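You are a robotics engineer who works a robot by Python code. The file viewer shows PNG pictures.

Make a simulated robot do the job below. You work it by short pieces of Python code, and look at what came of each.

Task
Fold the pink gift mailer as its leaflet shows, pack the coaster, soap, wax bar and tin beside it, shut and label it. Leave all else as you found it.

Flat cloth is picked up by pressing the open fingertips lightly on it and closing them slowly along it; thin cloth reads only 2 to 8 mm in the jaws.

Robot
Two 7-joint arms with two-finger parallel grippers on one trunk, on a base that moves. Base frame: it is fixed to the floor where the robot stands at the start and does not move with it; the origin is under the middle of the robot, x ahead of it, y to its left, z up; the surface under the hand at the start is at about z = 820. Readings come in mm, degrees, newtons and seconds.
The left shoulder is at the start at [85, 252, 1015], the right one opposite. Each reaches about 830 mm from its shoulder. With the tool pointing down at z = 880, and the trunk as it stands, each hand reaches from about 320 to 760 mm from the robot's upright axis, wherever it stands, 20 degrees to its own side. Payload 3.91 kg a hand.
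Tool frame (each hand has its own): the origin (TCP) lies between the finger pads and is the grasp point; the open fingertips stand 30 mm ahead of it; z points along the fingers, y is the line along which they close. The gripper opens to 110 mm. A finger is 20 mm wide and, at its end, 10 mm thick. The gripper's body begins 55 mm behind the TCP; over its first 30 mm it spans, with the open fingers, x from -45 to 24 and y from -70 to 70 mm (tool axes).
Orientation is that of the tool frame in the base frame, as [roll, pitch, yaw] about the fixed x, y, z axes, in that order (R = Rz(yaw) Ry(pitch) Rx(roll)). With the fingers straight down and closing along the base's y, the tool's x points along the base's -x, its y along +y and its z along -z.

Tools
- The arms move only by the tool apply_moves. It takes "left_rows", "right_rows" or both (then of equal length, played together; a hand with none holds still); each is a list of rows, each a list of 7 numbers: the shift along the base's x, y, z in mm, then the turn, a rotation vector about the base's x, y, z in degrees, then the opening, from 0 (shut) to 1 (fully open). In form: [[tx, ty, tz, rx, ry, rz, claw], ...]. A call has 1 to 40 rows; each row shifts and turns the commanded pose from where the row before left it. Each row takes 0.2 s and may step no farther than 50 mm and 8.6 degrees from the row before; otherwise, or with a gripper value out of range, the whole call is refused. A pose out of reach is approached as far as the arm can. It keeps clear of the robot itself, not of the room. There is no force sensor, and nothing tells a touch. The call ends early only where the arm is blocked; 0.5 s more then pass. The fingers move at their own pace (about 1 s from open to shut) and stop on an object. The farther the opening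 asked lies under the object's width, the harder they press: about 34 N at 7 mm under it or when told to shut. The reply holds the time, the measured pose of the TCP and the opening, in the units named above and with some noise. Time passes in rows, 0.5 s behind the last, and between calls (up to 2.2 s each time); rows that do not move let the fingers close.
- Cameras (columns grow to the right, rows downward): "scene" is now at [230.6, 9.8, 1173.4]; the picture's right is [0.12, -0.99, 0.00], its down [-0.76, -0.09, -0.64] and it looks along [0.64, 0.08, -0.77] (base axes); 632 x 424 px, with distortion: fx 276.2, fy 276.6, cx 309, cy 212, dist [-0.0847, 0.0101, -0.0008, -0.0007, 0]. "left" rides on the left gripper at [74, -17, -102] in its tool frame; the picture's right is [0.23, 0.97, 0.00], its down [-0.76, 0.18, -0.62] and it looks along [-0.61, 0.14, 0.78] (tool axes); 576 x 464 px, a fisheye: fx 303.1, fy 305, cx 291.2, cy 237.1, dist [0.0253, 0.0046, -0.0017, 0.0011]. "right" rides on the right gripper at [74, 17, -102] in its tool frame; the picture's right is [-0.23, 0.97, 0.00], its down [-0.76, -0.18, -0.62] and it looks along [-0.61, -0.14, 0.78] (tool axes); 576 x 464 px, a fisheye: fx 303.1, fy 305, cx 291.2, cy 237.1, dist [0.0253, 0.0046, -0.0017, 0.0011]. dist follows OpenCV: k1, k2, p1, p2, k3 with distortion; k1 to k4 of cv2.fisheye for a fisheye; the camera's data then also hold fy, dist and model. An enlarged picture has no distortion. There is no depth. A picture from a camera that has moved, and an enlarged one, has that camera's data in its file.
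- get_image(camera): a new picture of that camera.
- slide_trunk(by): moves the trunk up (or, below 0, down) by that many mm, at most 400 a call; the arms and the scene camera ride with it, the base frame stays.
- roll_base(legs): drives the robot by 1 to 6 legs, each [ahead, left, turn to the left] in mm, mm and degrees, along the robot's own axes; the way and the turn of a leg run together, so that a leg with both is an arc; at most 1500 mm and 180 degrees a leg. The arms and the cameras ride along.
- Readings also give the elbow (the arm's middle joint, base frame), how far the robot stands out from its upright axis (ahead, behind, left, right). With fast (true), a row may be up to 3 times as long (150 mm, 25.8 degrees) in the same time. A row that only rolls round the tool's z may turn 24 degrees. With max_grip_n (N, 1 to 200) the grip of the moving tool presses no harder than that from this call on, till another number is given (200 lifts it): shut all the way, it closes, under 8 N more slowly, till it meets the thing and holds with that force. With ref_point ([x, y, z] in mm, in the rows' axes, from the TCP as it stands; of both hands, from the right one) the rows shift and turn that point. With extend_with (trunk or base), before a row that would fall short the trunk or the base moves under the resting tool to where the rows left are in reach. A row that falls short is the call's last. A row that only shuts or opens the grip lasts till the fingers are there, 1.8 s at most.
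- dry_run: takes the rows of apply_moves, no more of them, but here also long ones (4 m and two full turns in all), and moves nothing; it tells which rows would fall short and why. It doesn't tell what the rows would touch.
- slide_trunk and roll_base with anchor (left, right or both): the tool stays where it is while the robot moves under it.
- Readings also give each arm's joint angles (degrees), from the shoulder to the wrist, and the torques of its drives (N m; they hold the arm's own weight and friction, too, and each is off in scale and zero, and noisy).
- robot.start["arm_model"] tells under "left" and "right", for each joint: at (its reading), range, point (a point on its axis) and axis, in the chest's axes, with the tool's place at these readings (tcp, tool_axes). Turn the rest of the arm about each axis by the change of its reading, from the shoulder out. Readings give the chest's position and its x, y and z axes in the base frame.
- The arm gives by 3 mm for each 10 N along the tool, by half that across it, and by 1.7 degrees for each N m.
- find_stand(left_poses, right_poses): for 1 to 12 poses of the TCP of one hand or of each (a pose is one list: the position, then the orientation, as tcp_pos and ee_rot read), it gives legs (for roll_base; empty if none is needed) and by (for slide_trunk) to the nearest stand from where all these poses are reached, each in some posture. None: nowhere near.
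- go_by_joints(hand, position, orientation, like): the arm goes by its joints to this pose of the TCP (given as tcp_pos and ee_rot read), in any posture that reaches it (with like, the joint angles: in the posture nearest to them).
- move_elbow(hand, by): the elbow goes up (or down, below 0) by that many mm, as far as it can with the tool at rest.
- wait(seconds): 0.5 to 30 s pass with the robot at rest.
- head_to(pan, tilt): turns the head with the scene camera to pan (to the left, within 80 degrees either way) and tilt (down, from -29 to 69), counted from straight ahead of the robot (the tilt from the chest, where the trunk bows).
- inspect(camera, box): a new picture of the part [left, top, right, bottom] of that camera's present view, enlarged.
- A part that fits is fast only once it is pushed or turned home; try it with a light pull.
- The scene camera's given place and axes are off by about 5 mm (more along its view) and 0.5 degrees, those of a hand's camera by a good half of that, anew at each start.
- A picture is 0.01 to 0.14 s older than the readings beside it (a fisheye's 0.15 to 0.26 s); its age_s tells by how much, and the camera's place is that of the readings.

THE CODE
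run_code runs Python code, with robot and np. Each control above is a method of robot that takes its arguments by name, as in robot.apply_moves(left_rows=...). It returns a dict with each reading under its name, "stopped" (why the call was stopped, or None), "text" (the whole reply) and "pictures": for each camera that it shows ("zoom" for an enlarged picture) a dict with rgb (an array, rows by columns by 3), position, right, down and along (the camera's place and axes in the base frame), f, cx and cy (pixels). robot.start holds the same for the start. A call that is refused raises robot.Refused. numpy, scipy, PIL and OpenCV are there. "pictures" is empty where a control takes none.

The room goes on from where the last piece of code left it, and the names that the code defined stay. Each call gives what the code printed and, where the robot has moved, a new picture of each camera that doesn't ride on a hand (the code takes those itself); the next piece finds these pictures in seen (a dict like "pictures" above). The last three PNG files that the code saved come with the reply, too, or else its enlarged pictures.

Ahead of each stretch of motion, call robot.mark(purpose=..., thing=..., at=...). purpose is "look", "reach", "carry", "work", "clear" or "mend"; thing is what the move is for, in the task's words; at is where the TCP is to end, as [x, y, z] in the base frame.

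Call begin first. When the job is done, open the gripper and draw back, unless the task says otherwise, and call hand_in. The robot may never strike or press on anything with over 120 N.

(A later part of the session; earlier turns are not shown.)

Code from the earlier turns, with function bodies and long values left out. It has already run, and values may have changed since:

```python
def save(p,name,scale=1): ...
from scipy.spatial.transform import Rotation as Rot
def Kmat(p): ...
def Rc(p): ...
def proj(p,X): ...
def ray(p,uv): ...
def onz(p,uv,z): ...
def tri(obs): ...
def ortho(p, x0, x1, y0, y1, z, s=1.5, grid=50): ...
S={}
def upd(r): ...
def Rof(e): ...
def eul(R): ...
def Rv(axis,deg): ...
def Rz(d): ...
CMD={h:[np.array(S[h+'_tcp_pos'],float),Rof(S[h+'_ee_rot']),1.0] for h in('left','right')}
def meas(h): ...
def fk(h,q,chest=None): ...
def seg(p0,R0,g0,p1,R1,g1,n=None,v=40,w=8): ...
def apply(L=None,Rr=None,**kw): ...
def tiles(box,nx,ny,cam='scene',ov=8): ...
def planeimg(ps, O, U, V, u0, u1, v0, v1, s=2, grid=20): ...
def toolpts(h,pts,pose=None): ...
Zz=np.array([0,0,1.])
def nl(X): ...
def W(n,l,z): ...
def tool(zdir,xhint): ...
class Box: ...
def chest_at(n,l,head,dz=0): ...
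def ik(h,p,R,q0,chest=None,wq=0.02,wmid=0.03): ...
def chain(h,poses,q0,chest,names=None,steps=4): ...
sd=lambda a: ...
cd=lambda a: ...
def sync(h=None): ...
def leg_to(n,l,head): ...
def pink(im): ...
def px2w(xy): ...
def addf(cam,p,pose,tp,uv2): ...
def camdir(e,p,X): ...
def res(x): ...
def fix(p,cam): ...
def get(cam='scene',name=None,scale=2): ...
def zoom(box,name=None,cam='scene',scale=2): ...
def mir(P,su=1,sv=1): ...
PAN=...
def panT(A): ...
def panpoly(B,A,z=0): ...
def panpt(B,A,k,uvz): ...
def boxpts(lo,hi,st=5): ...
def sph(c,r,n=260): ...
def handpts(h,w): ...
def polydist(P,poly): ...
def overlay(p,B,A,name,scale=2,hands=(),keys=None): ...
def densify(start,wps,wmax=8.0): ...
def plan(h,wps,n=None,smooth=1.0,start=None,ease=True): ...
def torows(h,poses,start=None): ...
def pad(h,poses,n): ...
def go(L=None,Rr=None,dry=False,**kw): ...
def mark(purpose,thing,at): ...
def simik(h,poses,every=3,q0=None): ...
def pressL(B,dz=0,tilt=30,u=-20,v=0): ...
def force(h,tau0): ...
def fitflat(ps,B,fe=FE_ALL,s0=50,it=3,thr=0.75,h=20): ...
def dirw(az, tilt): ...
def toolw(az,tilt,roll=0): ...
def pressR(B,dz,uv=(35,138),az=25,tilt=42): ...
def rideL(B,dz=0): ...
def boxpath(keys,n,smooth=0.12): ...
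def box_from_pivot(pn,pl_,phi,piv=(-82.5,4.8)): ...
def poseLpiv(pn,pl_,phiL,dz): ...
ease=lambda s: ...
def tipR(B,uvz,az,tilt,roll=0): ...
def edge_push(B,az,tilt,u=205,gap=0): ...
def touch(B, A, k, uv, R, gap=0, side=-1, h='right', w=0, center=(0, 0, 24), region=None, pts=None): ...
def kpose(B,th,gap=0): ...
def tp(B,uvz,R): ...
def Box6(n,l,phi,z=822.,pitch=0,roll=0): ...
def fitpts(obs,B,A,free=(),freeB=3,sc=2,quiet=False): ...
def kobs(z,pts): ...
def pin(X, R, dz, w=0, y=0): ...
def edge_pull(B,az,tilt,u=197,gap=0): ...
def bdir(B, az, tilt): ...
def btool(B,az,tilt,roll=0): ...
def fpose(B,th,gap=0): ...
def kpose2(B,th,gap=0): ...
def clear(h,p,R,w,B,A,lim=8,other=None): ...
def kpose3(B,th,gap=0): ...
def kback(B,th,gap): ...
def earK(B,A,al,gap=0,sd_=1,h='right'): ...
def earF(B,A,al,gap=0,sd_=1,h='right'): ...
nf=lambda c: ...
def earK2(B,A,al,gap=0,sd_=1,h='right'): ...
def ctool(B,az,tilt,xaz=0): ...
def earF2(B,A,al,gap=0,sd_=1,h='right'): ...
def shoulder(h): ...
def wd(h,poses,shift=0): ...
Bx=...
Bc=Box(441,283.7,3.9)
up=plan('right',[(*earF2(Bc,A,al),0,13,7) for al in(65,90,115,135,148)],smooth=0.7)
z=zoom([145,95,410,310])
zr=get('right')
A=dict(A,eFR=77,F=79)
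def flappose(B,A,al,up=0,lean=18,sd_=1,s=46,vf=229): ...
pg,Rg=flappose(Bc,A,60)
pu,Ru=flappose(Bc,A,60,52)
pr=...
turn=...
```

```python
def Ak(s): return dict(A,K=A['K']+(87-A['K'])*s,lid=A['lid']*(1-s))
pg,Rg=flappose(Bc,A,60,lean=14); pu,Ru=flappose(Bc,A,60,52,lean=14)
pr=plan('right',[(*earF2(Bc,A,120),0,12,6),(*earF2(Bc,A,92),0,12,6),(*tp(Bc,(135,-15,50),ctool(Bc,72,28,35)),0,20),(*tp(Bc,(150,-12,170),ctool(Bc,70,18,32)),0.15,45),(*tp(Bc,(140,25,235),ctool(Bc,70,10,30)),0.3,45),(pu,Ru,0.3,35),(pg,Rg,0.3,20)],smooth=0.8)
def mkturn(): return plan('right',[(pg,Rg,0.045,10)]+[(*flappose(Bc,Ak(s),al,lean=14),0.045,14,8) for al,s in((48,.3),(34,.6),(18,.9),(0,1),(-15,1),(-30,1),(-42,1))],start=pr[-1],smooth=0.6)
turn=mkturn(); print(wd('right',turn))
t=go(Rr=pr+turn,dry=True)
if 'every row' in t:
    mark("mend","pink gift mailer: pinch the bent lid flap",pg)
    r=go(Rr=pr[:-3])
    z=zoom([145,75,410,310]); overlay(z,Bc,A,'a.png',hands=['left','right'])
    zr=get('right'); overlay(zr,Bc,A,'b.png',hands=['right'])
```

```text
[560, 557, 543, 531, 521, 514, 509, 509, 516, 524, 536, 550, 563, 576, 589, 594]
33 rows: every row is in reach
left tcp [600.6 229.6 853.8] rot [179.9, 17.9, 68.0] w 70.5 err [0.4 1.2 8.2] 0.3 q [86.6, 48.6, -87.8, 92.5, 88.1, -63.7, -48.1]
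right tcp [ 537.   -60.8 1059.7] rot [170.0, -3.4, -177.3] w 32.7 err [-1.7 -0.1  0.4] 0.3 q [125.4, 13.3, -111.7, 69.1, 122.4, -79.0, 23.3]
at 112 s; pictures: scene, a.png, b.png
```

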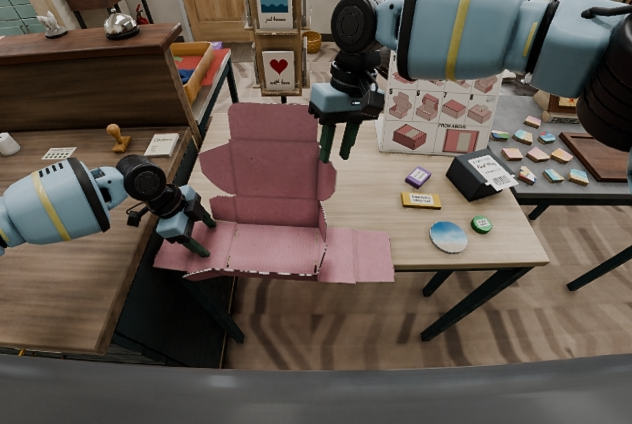

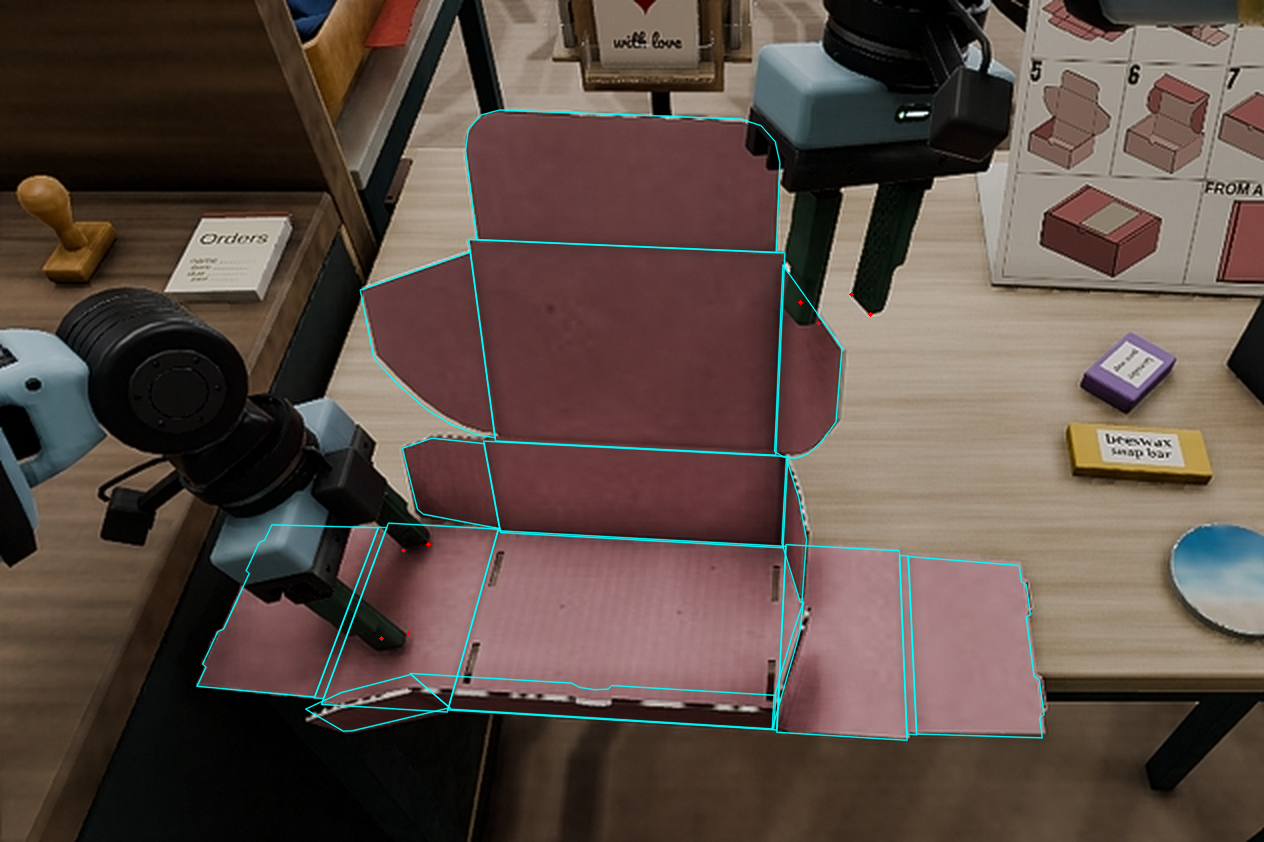

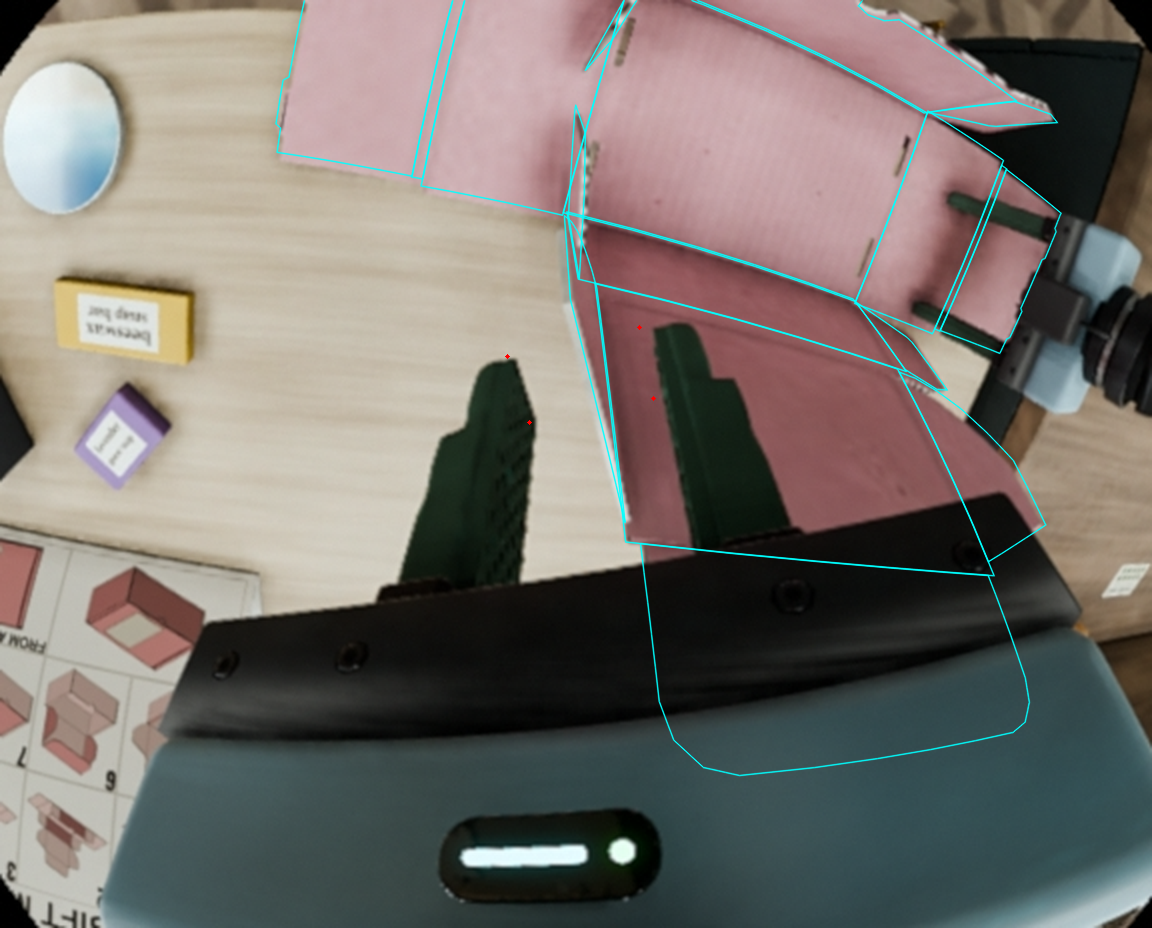

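```python
r=go(Rr=pr[-3:]+turn)
zr=get('right'); overlay(zr,Bc,dict(Ak(1),dR=-30),'b.png',hands=['right'])
z=zoom([145,75,410,310]); overlay(z,Bc,dict(Ak(1),dR=-30),'a.png',hands=['left','right'])
```

```text
left tcp [601.8 229.5 854.2] rot [180.0, 17.5, 67.6] w 70.5 err [1.6 1.1 8.6] 0.5 q [86.4, 48.5, -88.0, 92.1, 88.1, -63.8, -48.7]
right tcp [ 559.4  -84.3 1010.2] rot [178.3, 15.5, -75.1] w 6.3 err [ 0.2 -5.1  2.1] 0.8 q [112.6, 12.3, -101.9, 56.0, 115.3, -84.0, -87.3]
at 117 s; pictures: scene, b.png, a.png
```

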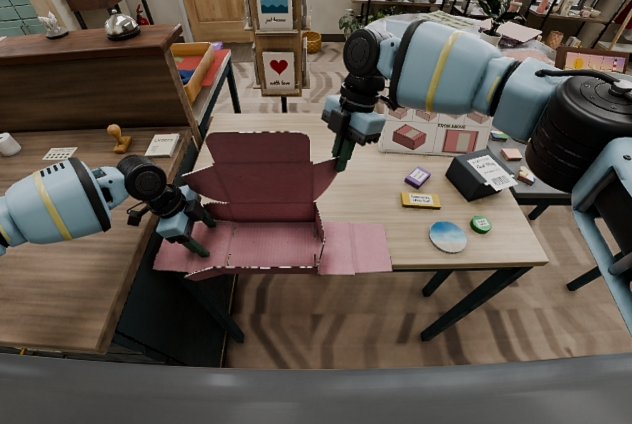

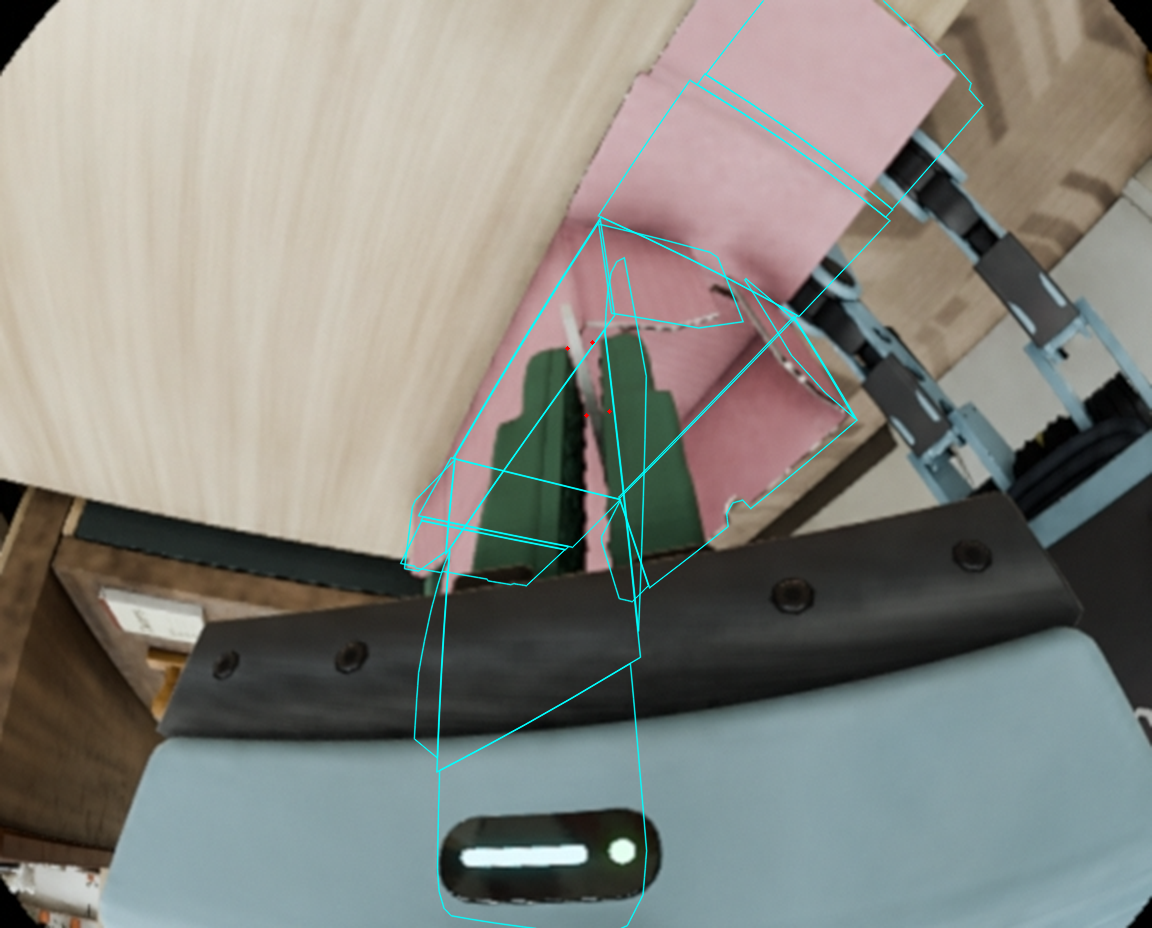

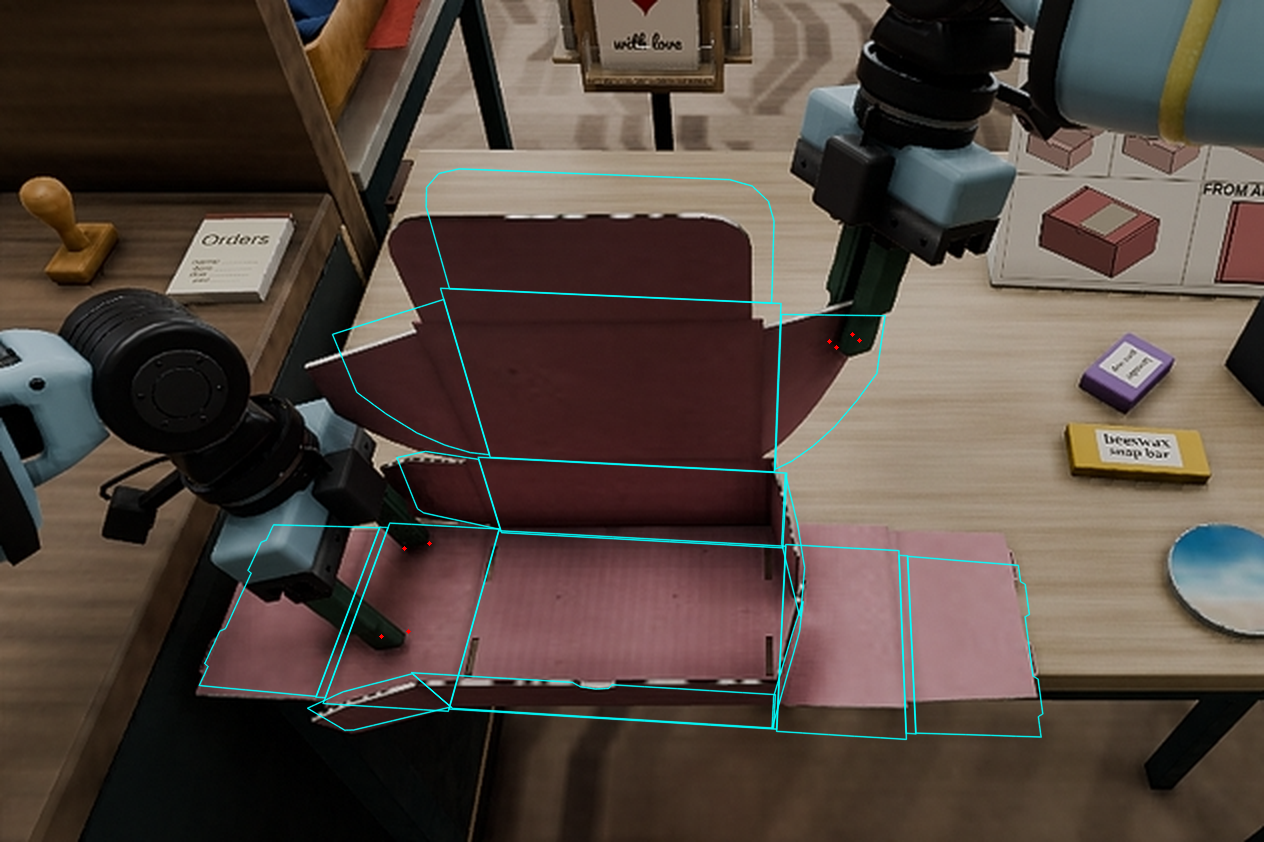

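```python
Bx,Ax=fitpts(kobs(z,[('base',(266,-63.5),(1036,696)),('base',(266,63.5),(1004,535)),('base',(96.8,-22.5),(769,637)),('base',(96.8,22.5),(768,577)),('base',(-96.8,-22.5),(475,638)),('base',(-266,-63.5),(196,692)),('lid',(93,283),(763,319)),('lid',(-93,283),(413,320)),('K',(-93,149.5),(465,459)),('dL',(-162.5,251),(306,367)),('dR',(162.5,251),(850,303)),('F',(101,-148),(776,683)),('F',(-101,-148),(414,684))]),Box(450,288,0),dict(A,K=92,lid=2,dR=-25),free=['K','lid','F','dR'],freeB=3)
Bc=Box(Bx.n,Bx.l,Bx.phi); A=dict(Ax)
# grip in the flap's frame
def flapframe(B,A,al,nm='dR'): Rk,tk=panT(dict(A,**{nm:al}))[nm]; return B.R@Rk,B.p(tk)
Rw,O=flapframe(Bc,A,A['dR']); pm,Rm=meas('right'); gp=Rw.T@(pm-O); gR=Rw.T@Rm; print(gp,eul(gR))
def held(al,K,lid,da=0):
    Rw,O=flapframe(Bc,dict(A,K=K,lid=lid),al); return O+Rw@gp,Rw@gR
p1,R1=held(-5,88,0); p2,R2=held(12,84,-1)
pr=plan('right',[(p1,R1,0.045,12),(p2,R2,0.06,12),(p2,R2,0.45,12),(p2-R2[:,2]*55+Bc.U*15,R2,0.45,30)],smooth=0.6)
t=go(Rr=pr,dry=True)
mark("clear","pink gift mailer, lid flap",pr[-1][0])
r=go(Rr=pr)
A=dict(A,K=82,lid=-1,dR=15)
zr=get('right'); overlay(zr,Bc,A,'b.png',hands=['right'])
z=zoom([145,75,410,310]); overlay(z,Bc,A,'a.png',hands=['left','right'])
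```

```text
Box(452.2,287.1,0.32,822.0) pitch 0.0 roll 0.0 {'K': 93.6, 'lid': 2.5, 'F': 71.5, 'eFL': -17.3, 'eFR': 77.0, 'eKR': 76.5, 'eKL': -11.0, 'dR': -41.5, 'dL': 3.7} res [1.3 2.6 1.5 2.4 1.1 0.7 1.8 0.9 6.8 0.9 2.9 1.2 0.8]
[163.3334469  254.10239588   1.85281545] [ 84.82633296  -4.70715576 -19.28696668]
12 rows: every row is in reach
left tcp [601.9 228.3 853.1] rot [179.9, 18.0, 67.4] w 70.4 err [ 1.7 -0.1  7.5] 0.4 q [86.0, 48.1, -88.1, 91.6, 88.4, -63.6, -49.3]
right tcp [ 523.3 -123.6 1058.8] rot [166.1, 17.0, -132.1] w 50.2 err [-2.  -1.9  0.6] 0.2 q [118.6, 27.3, -103.6, 72.6, 122.2, -76.7, -32.9]
at 120 s; pictures: scene, b.png, a.png
```

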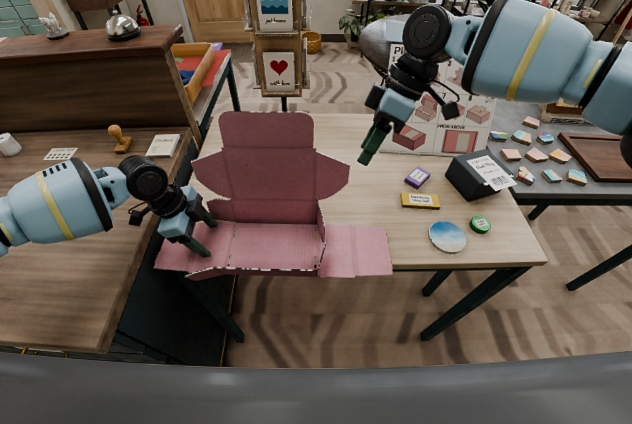

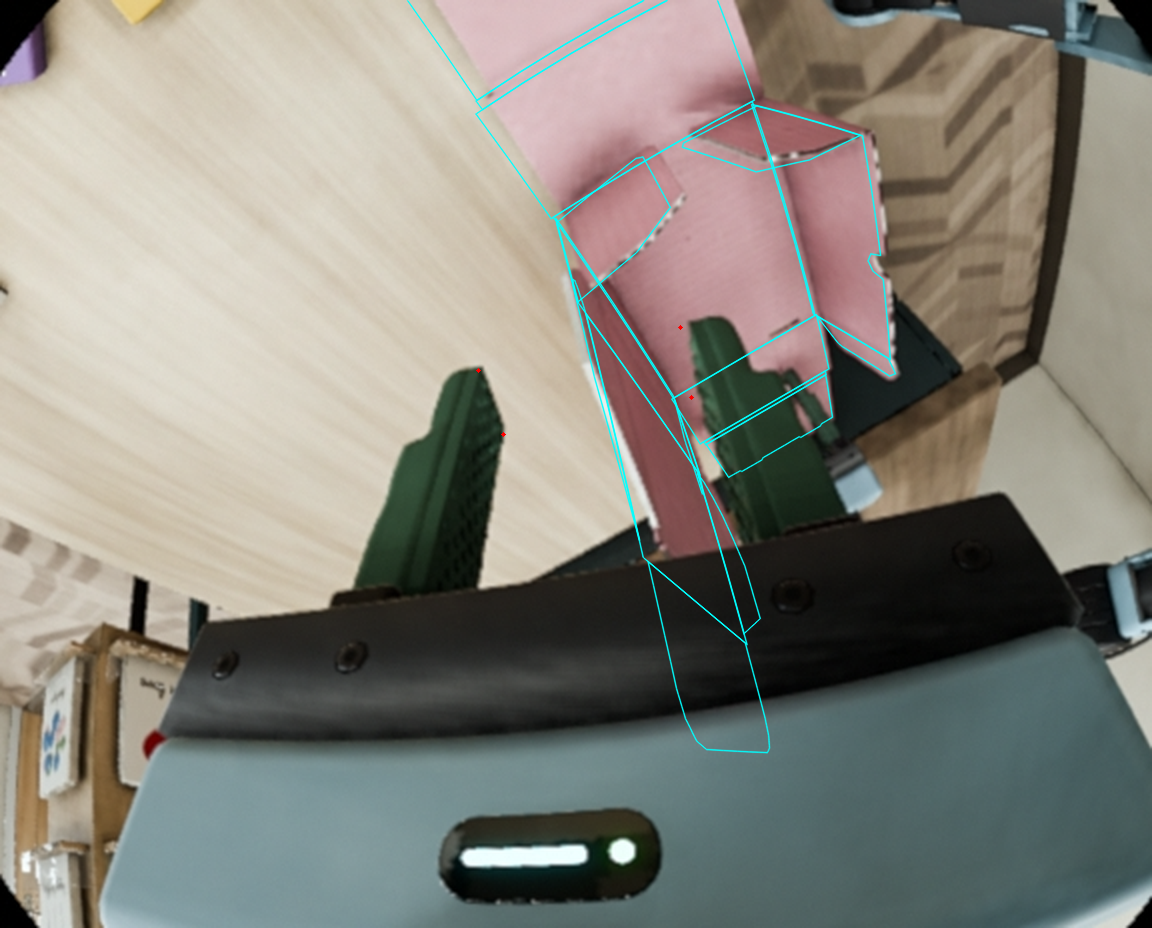

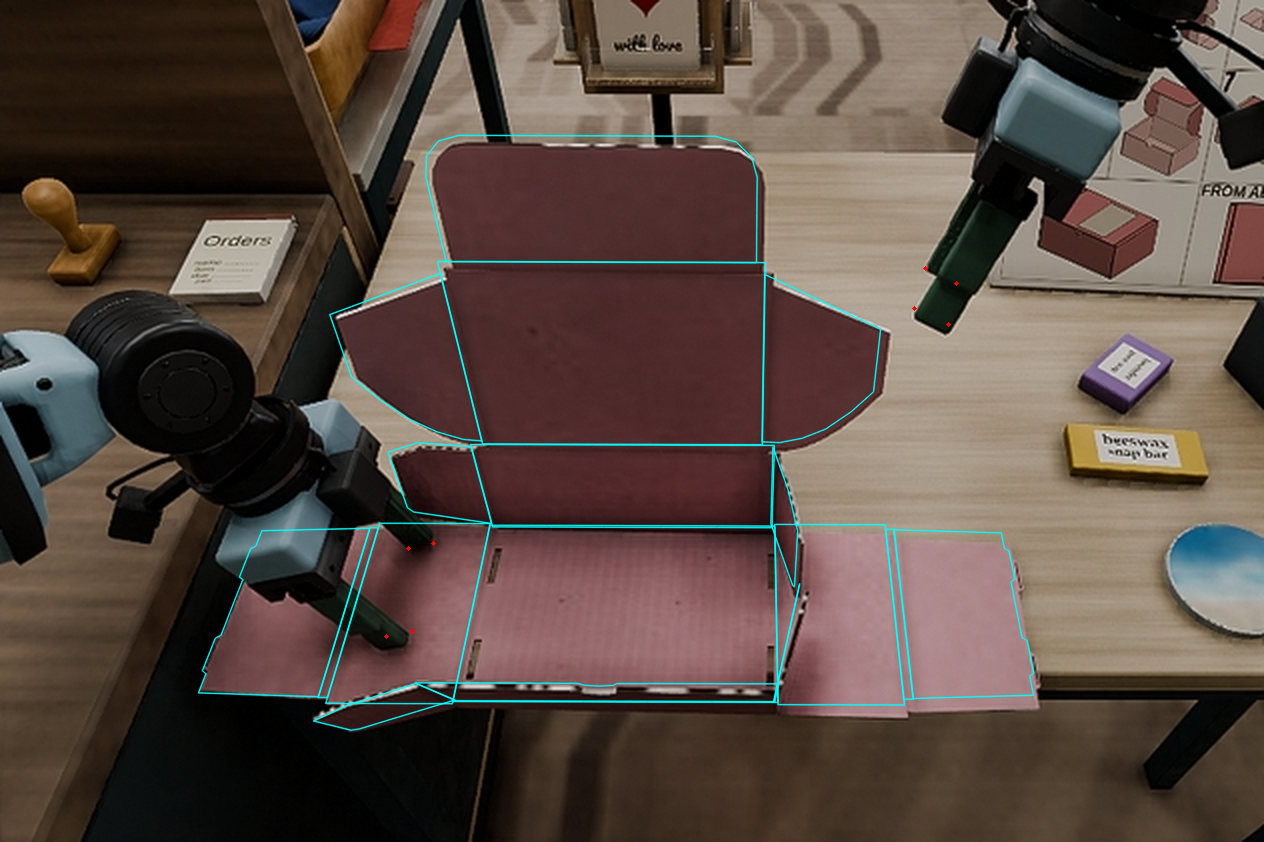

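```python
Bx,A=fitpts(kobs(z,[('base',(266,-63.5),(1039,707)),('base',(266,63.5),(1007,541)),('base',(96.8,-22.5),(772,646)),('base',(96.8,22.5),(771,587)),('base',(-96.8,-22.5),(477,641)),('base',(-96.8,50.5),(497,549)),('base',(-266,-63.5),(199,692)),('lid',(93,283),(773,274)),('lid',(-93,283),(443,265)),('K',(-93,149.5),(485,443)),('dL',(-162.5,251),(336,319)),('dR',(162.5,251),(889,333)),('F',(101,-148),(778,692)),('F',(-101,-148),(417,687)),('eFR',(165,-130),(807,596)),('eKL',(-165,130),(393,456)),('eFL',(-165,-130),(314,718))]),Bc,A,free=['K','lid','F','dR','dL','eFR','eKL','eFL'],freeB=3)
Bc=Box(Bx.n,Bx.l,Bx.phi)
Bt=Box(Bc.n-3,230,Bc.phi); sh=Bt.O-Bc.O
pl=plan('left',[(CMD['left'][0]+sh+Zz*2,CMD['left'][1],0.64,9)],smooth=1.0)
RRp=btool(Bt,90,17); XR=Bt.p(38,12,0)
pr=plan('right',[(*pin(XR+Bt.U*25-Bt.V*8,RRp,150),0.64,35),(*pin(XR,RRp,100),0.64,25)],n=len(pl))
print([clear('right',p,R,g*110,Bt,A,lim=12) for p,R,g in pr]); print(clear('right',*pin(XR,RRp,0),70,Bt,A,lim=15))
t=go(L=pl,Rr=pr,dry=True)
```

```text
Box(447.7,284.5,1.25,822.0) pitch 0.0 roll 0.0 {'K': 80.1, 'lid': 2.6, 'F': 71.5, 'eFL': -14.5, 'eFR': 74.5, 'eKR': 76.5, 'eKL': -8.1, 'dR': 10.3, 'dL': 4.8} res [0.7 1.1 1.2 0.3 0.7 0.6 0.9 1.5 1.  1.7 0.8 0.2 1.5 0.7 1.6 1.  0.4]
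[{'f-:dR': 11.7}, {'f-:lid': 9.1, 'f-:dR': 0.1}, {'f-:lid': 9.4, 'f-:tuck': 11.7, 'f-:dR': 8.5, 'body:tuck': 8.8}, {}, {}, {}, {}, {}]
{'f+:base': 1.0, 'f+:table': 2.7, 'f-:base': 1.0, 'f-:K': 10.9, 'f-:table': 2.7, 'body:K': 11.7, 'body:lid': 11.7}
8 rows: every row is in reach
at 120 s; pictures: scene
```

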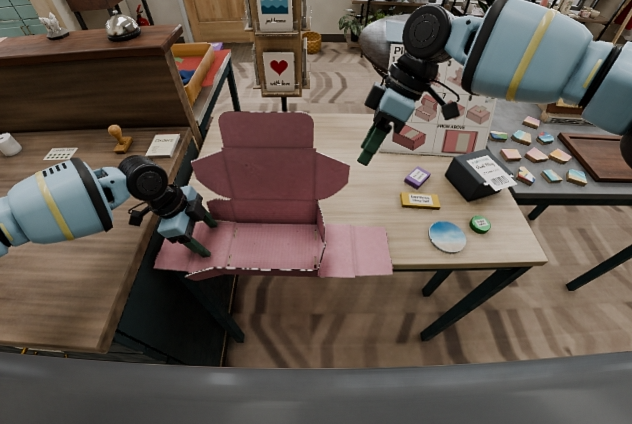

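```python
import inspect as _i
s0=get('scene','s0.png',2)
l0=get('left','l0.png',2)
r0=get('right','r0.png',2)
print(CMD, S if isinstance(S,dict) and len(str(S))<3000 else type(S))
```

```text
{'left': [array([600.22798589, 228.39834343, 845.62186543]), array([[ 3.59799526e-01,  9.25676671e-01, -1.16905953e-01],
       [ 8.80370830e-01, -3.78315610e-01, -2.86049823e-01],
       [-3.09016994e-01, -6.18774304e-18, -9.51056516e-01]]), 0.64], 'right': [array([ 525.26887437, -121.71054021, 1058.15182932]), array([[-0.64334684, -0.76543147,  0.01481543],
       [-0.70724034,  0.60162373,  0.37129501],
       [-0.2931142 ,  0.2283934 , -0.92839675]]), 0.44999999999999996]} {'stopped': None, 'time': 119.8, 'left_tcp_pos': [601.9, 228.3, 853.1], 'left_ee_rot': [179.9, 18.0, 67.4], 'left_gripper_width': 70.4, 'left_joint angles': [86.0, 48.1, -88.1, 91.6, 88.4, -63.6, -49.3], 'left_joint torques': [8.03, 0.39, 2.36, 1.25, -0.4, 0.46, 0.26], 'left_elbow': [487.2, 547.3, 1114.8], 'right_tcp_pos': [523.3, -123.6, 1058.8], 'right_ee_rot': [166.1, 17.0, -132.1], 'right_gripper_width': 50.2, 'right_joint angles': [118.6, 27.3, -103.6, 72.6, 122.2, -76.7, -32.9], 'right_joint torques': [21.41, -0.42, 7.74, -1.05, 0.16, -0.05, -0.19], 'right_elbow': [225.8, -273.6, 1255.3], 'trunk travel left (down, up)': [-463.0, 52.0], 'robot x, y, heading': [54.9, 208.7, -23.3], 'stands out': [643.0, 280.0, 548.0, 455.0], 'chest position': [73.1, 201.4, 1215.9], 'chest axes': [[0.8743, -0.3718, -0.3119], [0.3914, 0.9202, 0.0002], [0.2869, -0.1222, 0.9501]], 'head pan, tilt': [-0.1, 52.0], "right joints allow a turn about the tool's z of": [220.0, -140.0], "left joints allow a turn about the tool's z of": [120.0, -210.0]}
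at 120 s; pictures: s0.png, l0.png, r0.png
```

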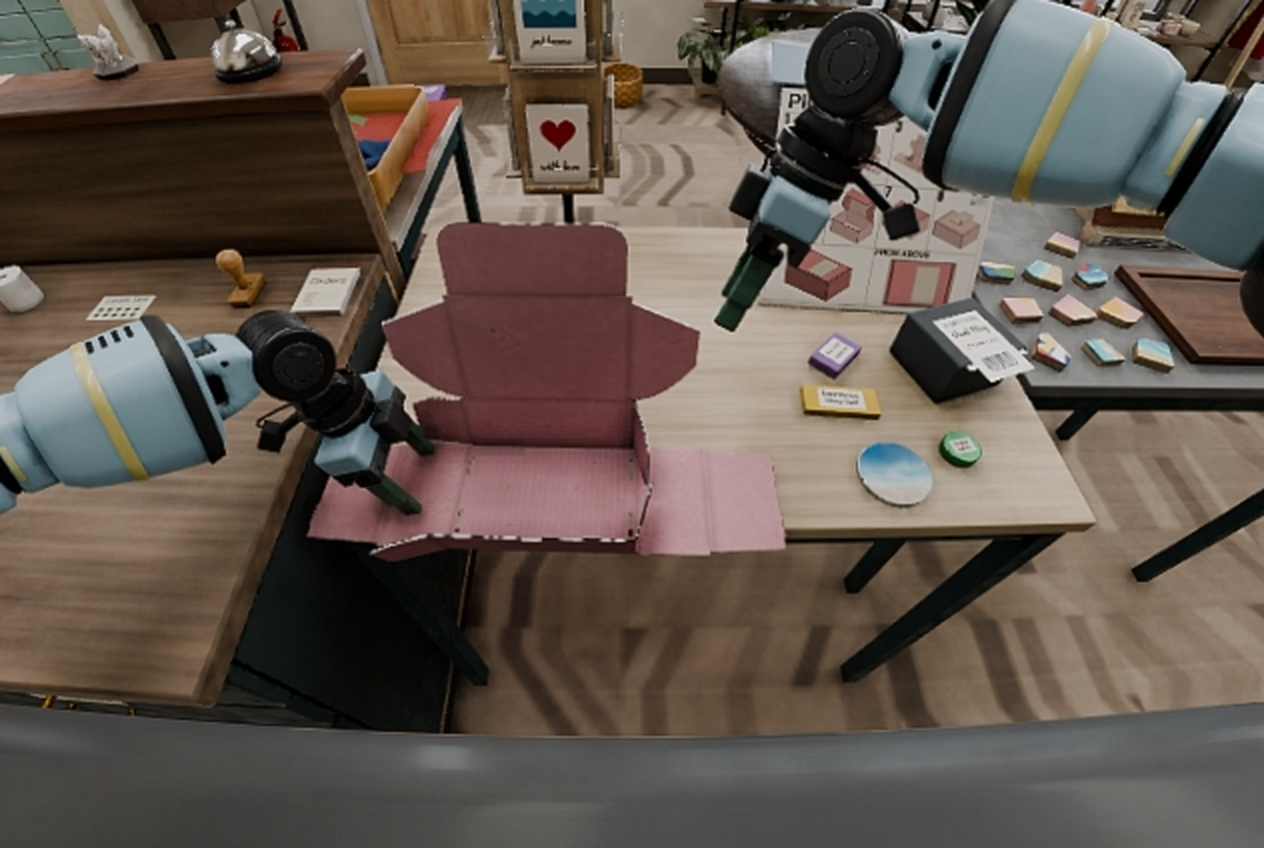

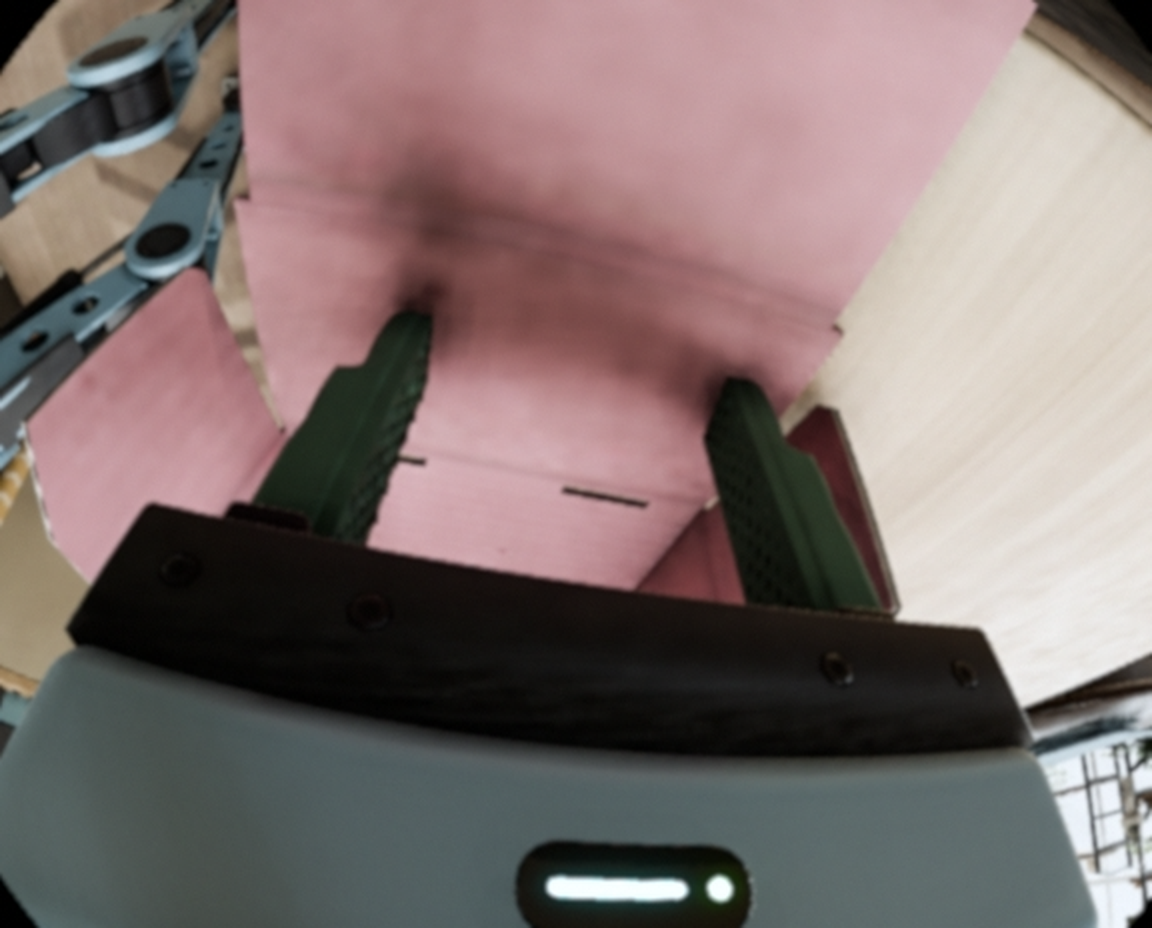

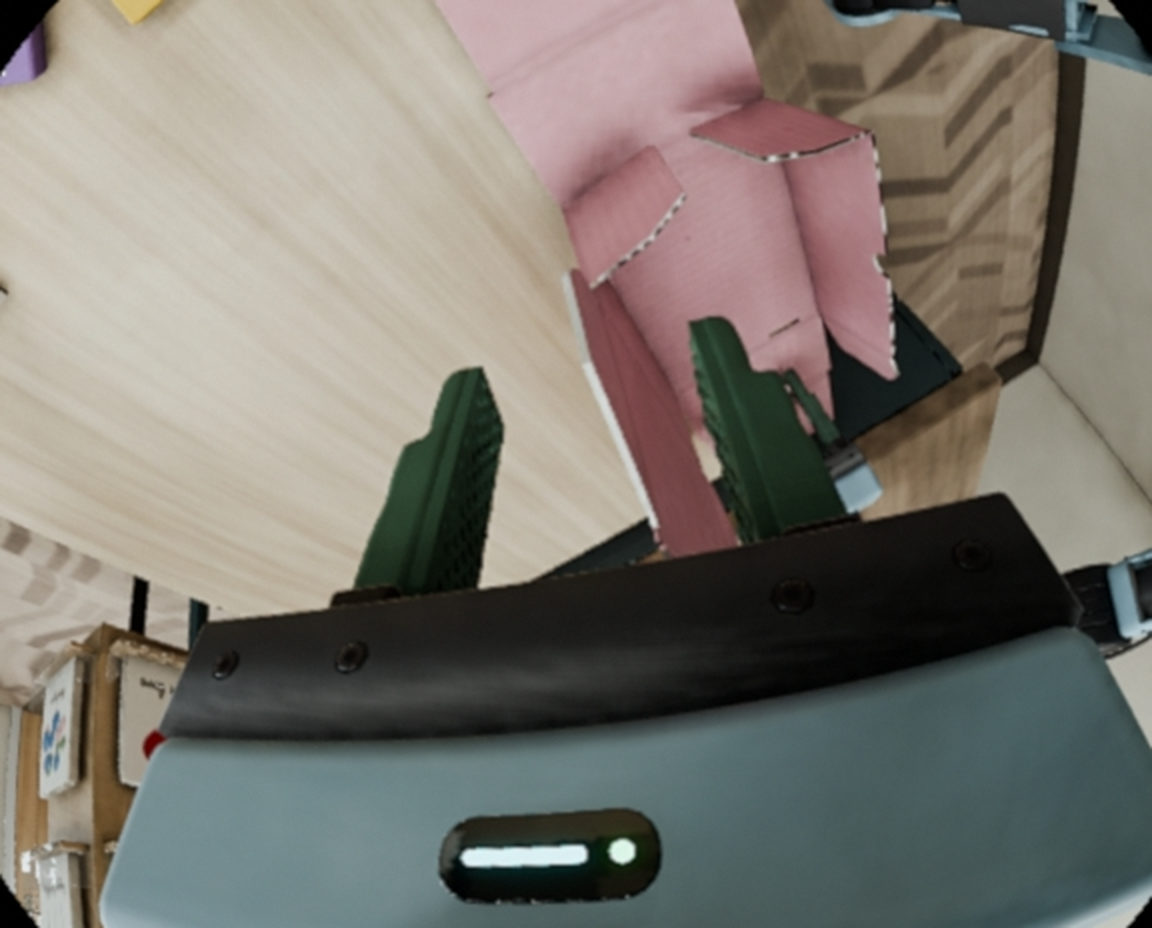

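```python
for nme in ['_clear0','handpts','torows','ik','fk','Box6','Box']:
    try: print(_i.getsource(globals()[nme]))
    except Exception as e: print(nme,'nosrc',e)
print(Bc.inv(CMD['right'][0]), Bc.inv(CMD['left'][0]))
print(len(pl),len(pr),[Bt.inv(p[0]).round(0) for p in pr])
print(PAN)
```

```text
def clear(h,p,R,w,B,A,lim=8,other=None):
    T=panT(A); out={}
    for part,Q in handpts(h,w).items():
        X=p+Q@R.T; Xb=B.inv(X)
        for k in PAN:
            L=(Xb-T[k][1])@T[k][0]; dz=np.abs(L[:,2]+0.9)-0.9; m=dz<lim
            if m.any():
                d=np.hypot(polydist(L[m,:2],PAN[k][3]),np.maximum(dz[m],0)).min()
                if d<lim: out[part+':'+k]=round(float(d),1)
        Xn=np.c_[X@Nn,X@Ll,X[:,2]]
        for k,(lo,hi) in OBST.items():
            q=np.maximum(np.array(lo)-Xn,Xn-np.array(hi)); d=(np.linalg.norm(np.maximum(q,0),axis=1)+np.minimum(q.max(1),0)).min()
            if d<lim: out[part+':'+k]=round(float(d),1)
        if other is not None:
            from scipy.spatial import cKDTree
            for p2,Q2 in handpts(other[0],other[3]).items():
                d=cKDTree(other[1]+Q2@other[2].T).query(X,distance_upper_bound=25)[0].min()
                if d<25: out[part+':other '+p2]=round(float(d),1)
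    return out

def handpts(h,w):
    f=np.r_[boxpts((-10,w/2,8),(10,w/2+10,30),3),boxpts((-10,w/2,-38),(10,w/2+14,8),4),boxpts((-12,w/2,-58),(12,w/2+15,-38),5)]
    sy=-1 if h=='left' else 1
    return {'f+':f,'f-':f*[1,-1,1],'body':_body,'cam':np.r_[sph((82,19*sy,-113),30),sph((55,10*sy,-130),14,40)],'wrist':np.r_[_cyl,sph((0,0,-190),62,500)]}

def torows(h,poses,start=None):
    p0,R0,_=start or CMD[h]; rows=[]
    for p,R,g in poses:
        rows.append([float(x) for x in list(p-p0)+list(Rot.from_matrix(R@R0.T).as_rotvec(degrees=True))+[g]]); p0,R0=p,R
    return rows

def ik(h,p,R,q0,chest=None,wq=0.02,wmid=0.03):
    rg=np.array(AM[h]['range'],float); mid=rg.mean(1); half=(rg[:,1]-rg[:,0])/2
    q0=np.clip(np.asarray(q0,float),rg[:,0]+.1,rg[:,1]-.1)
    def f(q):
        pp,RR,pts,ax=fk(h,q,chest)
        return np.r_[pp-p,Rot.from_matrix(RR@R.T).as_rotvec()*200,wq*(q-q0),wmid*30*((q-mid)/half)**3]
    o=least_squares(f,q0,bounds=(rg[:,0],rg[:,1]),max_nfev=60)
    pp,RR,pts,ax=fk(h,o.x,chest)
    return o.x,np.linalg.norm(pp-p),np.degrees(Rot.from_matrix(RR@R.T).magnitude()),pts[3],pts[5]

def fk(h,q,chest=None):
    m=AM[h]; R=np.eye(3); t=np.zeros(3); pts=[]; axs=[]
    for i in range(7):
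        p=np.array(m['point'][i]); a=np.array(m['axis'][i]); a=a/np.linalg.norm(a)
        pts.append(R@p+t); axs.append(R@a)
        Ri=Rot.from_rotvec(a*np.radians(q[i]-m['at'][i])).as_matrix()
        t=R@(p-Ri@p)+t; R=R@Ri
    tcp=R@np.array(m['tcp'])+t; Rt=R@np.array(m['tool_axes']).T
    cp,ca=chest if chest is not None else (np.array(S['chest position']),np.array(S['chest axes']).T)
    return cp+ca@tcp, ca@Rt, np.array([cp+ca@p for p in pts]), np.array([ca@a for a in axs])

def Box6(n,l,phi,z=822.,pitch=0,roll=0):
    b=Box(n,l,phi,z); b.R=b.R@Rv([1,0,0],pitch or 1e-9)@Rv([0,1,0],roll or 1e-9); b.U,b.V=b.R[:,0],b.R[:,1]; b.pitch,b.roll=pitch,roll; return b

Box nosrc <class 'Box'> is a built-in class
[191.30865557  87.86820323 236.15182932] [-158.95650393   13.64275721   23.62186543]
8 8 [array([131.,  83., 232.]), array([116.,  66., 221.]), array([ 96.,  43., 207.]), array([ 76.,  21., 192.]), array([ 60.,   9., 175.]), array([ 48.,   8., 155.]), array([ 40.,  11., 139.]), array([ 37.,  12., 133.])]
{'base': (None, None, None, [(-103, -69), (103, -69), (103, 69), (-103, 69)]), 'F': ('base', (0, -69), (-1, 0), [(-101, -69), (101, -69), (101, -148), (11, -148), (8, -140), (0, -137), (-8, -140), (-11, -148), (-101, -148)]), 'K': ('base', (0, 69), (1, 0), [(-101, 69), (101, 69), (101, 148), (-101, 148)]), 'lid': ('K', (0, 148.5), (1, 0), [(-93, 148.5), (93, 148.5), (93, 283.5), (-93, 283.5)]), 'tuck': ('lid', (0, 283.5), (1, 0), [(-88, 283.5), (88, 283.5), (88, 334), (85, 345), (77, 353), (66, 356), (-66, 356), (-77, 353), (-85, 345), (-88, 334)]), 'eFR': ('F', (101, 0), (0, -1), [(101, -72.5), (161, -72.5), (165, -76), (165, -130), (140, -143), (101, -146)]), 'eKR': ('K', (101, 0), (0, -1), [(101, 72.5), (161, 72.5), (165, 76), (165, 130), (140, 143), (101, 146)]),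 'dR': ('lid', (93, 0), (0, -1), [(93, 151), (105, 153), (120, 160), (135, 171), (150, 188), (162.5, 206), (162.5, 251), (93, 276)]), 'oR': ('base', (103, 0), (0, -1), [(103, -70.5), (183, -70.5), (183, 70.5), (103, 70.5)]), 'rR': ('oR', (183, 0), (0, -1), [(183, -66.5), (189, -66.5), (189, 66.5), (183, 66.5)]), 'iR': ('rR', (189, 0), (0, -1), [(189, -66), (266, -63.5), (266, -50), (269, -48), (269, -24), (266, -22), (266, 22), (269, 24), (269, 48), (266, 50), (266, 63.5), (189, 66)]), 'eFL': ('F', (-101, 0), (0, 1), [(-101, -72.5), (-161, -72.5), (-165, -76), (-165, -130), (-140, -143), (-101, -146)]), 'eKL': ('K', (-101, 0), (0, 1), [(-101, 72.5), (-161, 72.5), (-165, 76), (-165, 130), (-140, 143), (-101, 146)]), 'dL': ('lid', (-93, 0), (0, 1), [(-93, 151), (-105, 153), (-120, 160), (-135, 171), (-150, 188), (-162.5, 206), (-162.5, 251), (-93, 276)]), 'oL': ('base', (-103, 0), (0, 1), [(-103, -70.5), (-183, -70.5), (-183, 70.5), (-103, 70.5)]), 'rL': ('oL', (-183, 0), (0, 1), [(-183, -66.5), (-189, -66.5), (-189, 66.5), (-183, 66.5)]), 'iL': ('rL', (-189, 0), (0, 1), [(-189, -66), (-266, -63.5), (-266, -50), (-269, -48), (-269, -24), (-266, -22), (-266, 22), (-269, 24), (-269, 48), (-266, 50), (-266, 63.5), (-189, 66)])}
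at 120 s; pictures: none, as the robot has not moved
```

```python
print(Bt, [ (nl(p[0])[0].round(1)) for p in pl])
hov=pin(XR,RRp,40)
w1=(Bc.p(185,15,228),Rot.from_rotvec(0.4*Rot.from_matrix(RRp@CMD['right'][1].T).as_rotvec()).as_matrix()@CMD['right'][1])
w2=(Bt.p(55,5,150),RRp)
pr=plan('right',[(w1[0],w1[1],0.5,42),(w2[0],w2[1],0.64,42),(hov[0],hov[1],0.64,35)])
dL=Bt.O-Bc.O
pl=plan('left',[(CMD['left'][0]+dL,CMD['left'][1],0.64,10)],n=len(pr))
print(len(pr))
for i,(a,b) in enumerate(zip(pl,pr)):
    f=np.linalg.norm(a[0]-CMD['left'][0])/np.linalg.norm(dL)
    Bi=Box(Bc.n+(Bt.n-Bc.n)*f,Bc.l+(Bt.l-Bc.l)*f,Bc.phi)
    print(i,Bi.inv(b[0]).round(0),clear('right',b[0],b[1],b[2]*110,Bi,A,lim=15,other=('left',a[0],a[1],70)))
go(pl,pr,dry=True)
```

```text
Box(444.7,230.0,1.25,822.0) [array([464.7, 440.5, 845.7]), array([464.3, 433.6, 846. ]), array([463.8, 424.7, 846.3]), array([463.3, 415.9, 846.6]), array([462.8, 407. , 846.9]), array([462.3, 398.2, 847.3]), array([462. , 391.3, 847.5]), array([461.8, 388.6, 847.6])]
9
0 [188.  77. 235.] {}
1 [180.  48. 231.] {}
2 [161.  21. 219.] {}
3 [130.  11. 195.] {}
4 [ 96.   7. 167.] {}
5 [ 69.   6. 137.] {}
6 [ 52.   9. 106.] {}
7 [41. 11. 82.] {}
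8 [37. 12. 73.] {}
9 rows: every row is in reach
at 120 s; pictures: scene
```

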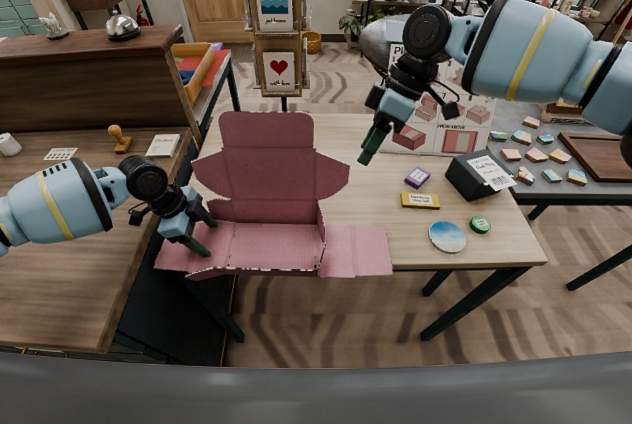

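```python
hov=pin(XR,RRp,95)
w2=(Bt.p(75,5,175),RRp)
pr=plan('right',[(w1[0],w1[1],0.5,40),(w2[0],w2[1],0.64,40),(hov[0],hov[1],0.64,30)])
pl=plan('left',[(CMD['left'][0]+dL+2*Zz,CMD['left'][1],0.64,10)],n=len(pr))
for i,(a,b) in enumerate(zip(pl,pr)):
    f=np.linalg.norm(a[0]-CMD['left'][0])/np.linalg.norm(dL)
    Bi=Box(Bc.n+(Bt.n-Bc.n)*f,Bc.l+(Bt.l-Bc.l)*f,Bc.phi)
    print(i,Bi.inv(b[0]).round(0),clear('right',b[0],b[1],b[2]*110,Bi,A,lim=12,other=('left',a[0],a[1],70)))
mark('work','pink gift mailer: slide it clear of the cabinet',pl[-1][0])
r=go(pl,pr)
z=zoom([145,75,440,310],None)
overlay(z,Bt,A,'o.png',hands=['left','right'])
```

```text
0 [188.  77. 235.] {}
1 [179.  49. 232.] {}
2 [158.  22. 220.] {}
3 [127.   9. 199.] {}
4 [ 94.   7. 174.] {}
5 [ 65.   8. 151.] {}
6 [ 45.  11. 134.] {}
7 [ 37.  12. 128.] {}
left tcp [578.5 181.3 853.2] rot [179.9, 17.7, 67.7] w 70.5 err [2.2 2.  5.6] 0.3 q [86.2, 42.3, -88.3, 92.9, 84.5, -64.0, -40.9]
right tcp [4.947e+02 2.000e-01 9.485e+02] rot [179.9, 16.9, -114.0] w 70.1 err [-0.2 -0.6 -1.1] 0.2 q [113.6, 20.3, -110.4, 92.7, 100.8, -55.4, -21.3]
at 122 s; pictures: scene, o.png
```

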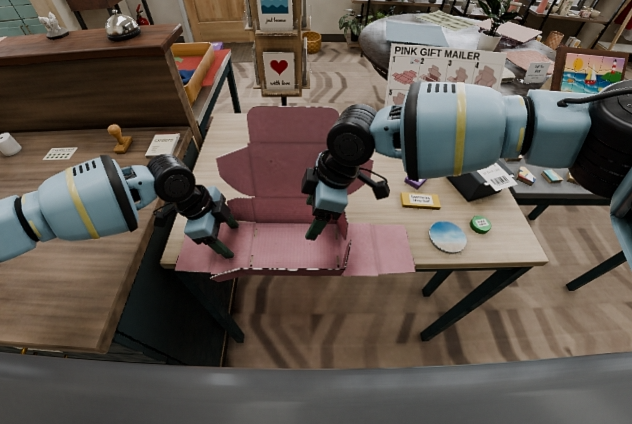

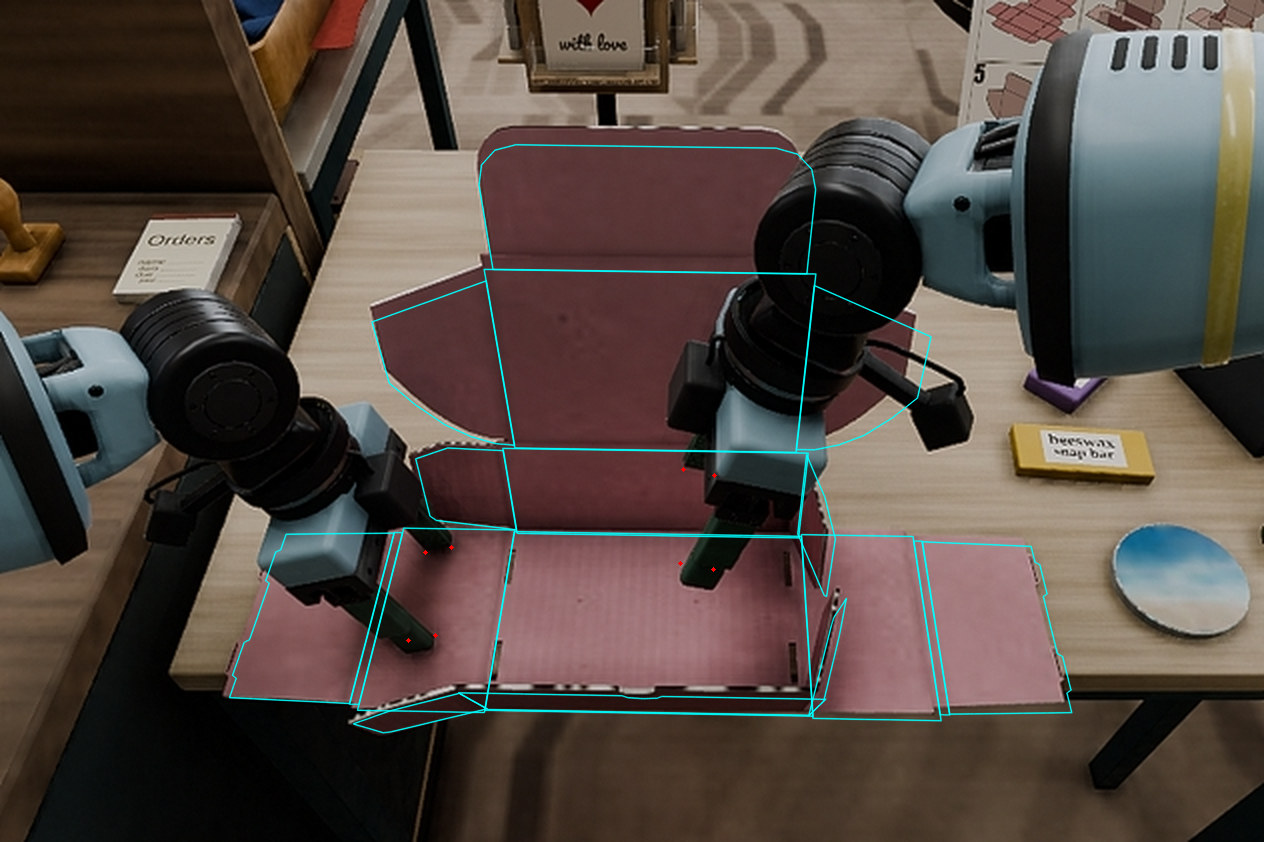

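```python
z=zoom([165,100,425,290],'z.png')
print(z['rgb'].shape)
r0=get('right','r0.png',2)
```

```text
(421, 632, 3)
at 122 s; pictures: z.png, r0.png
```

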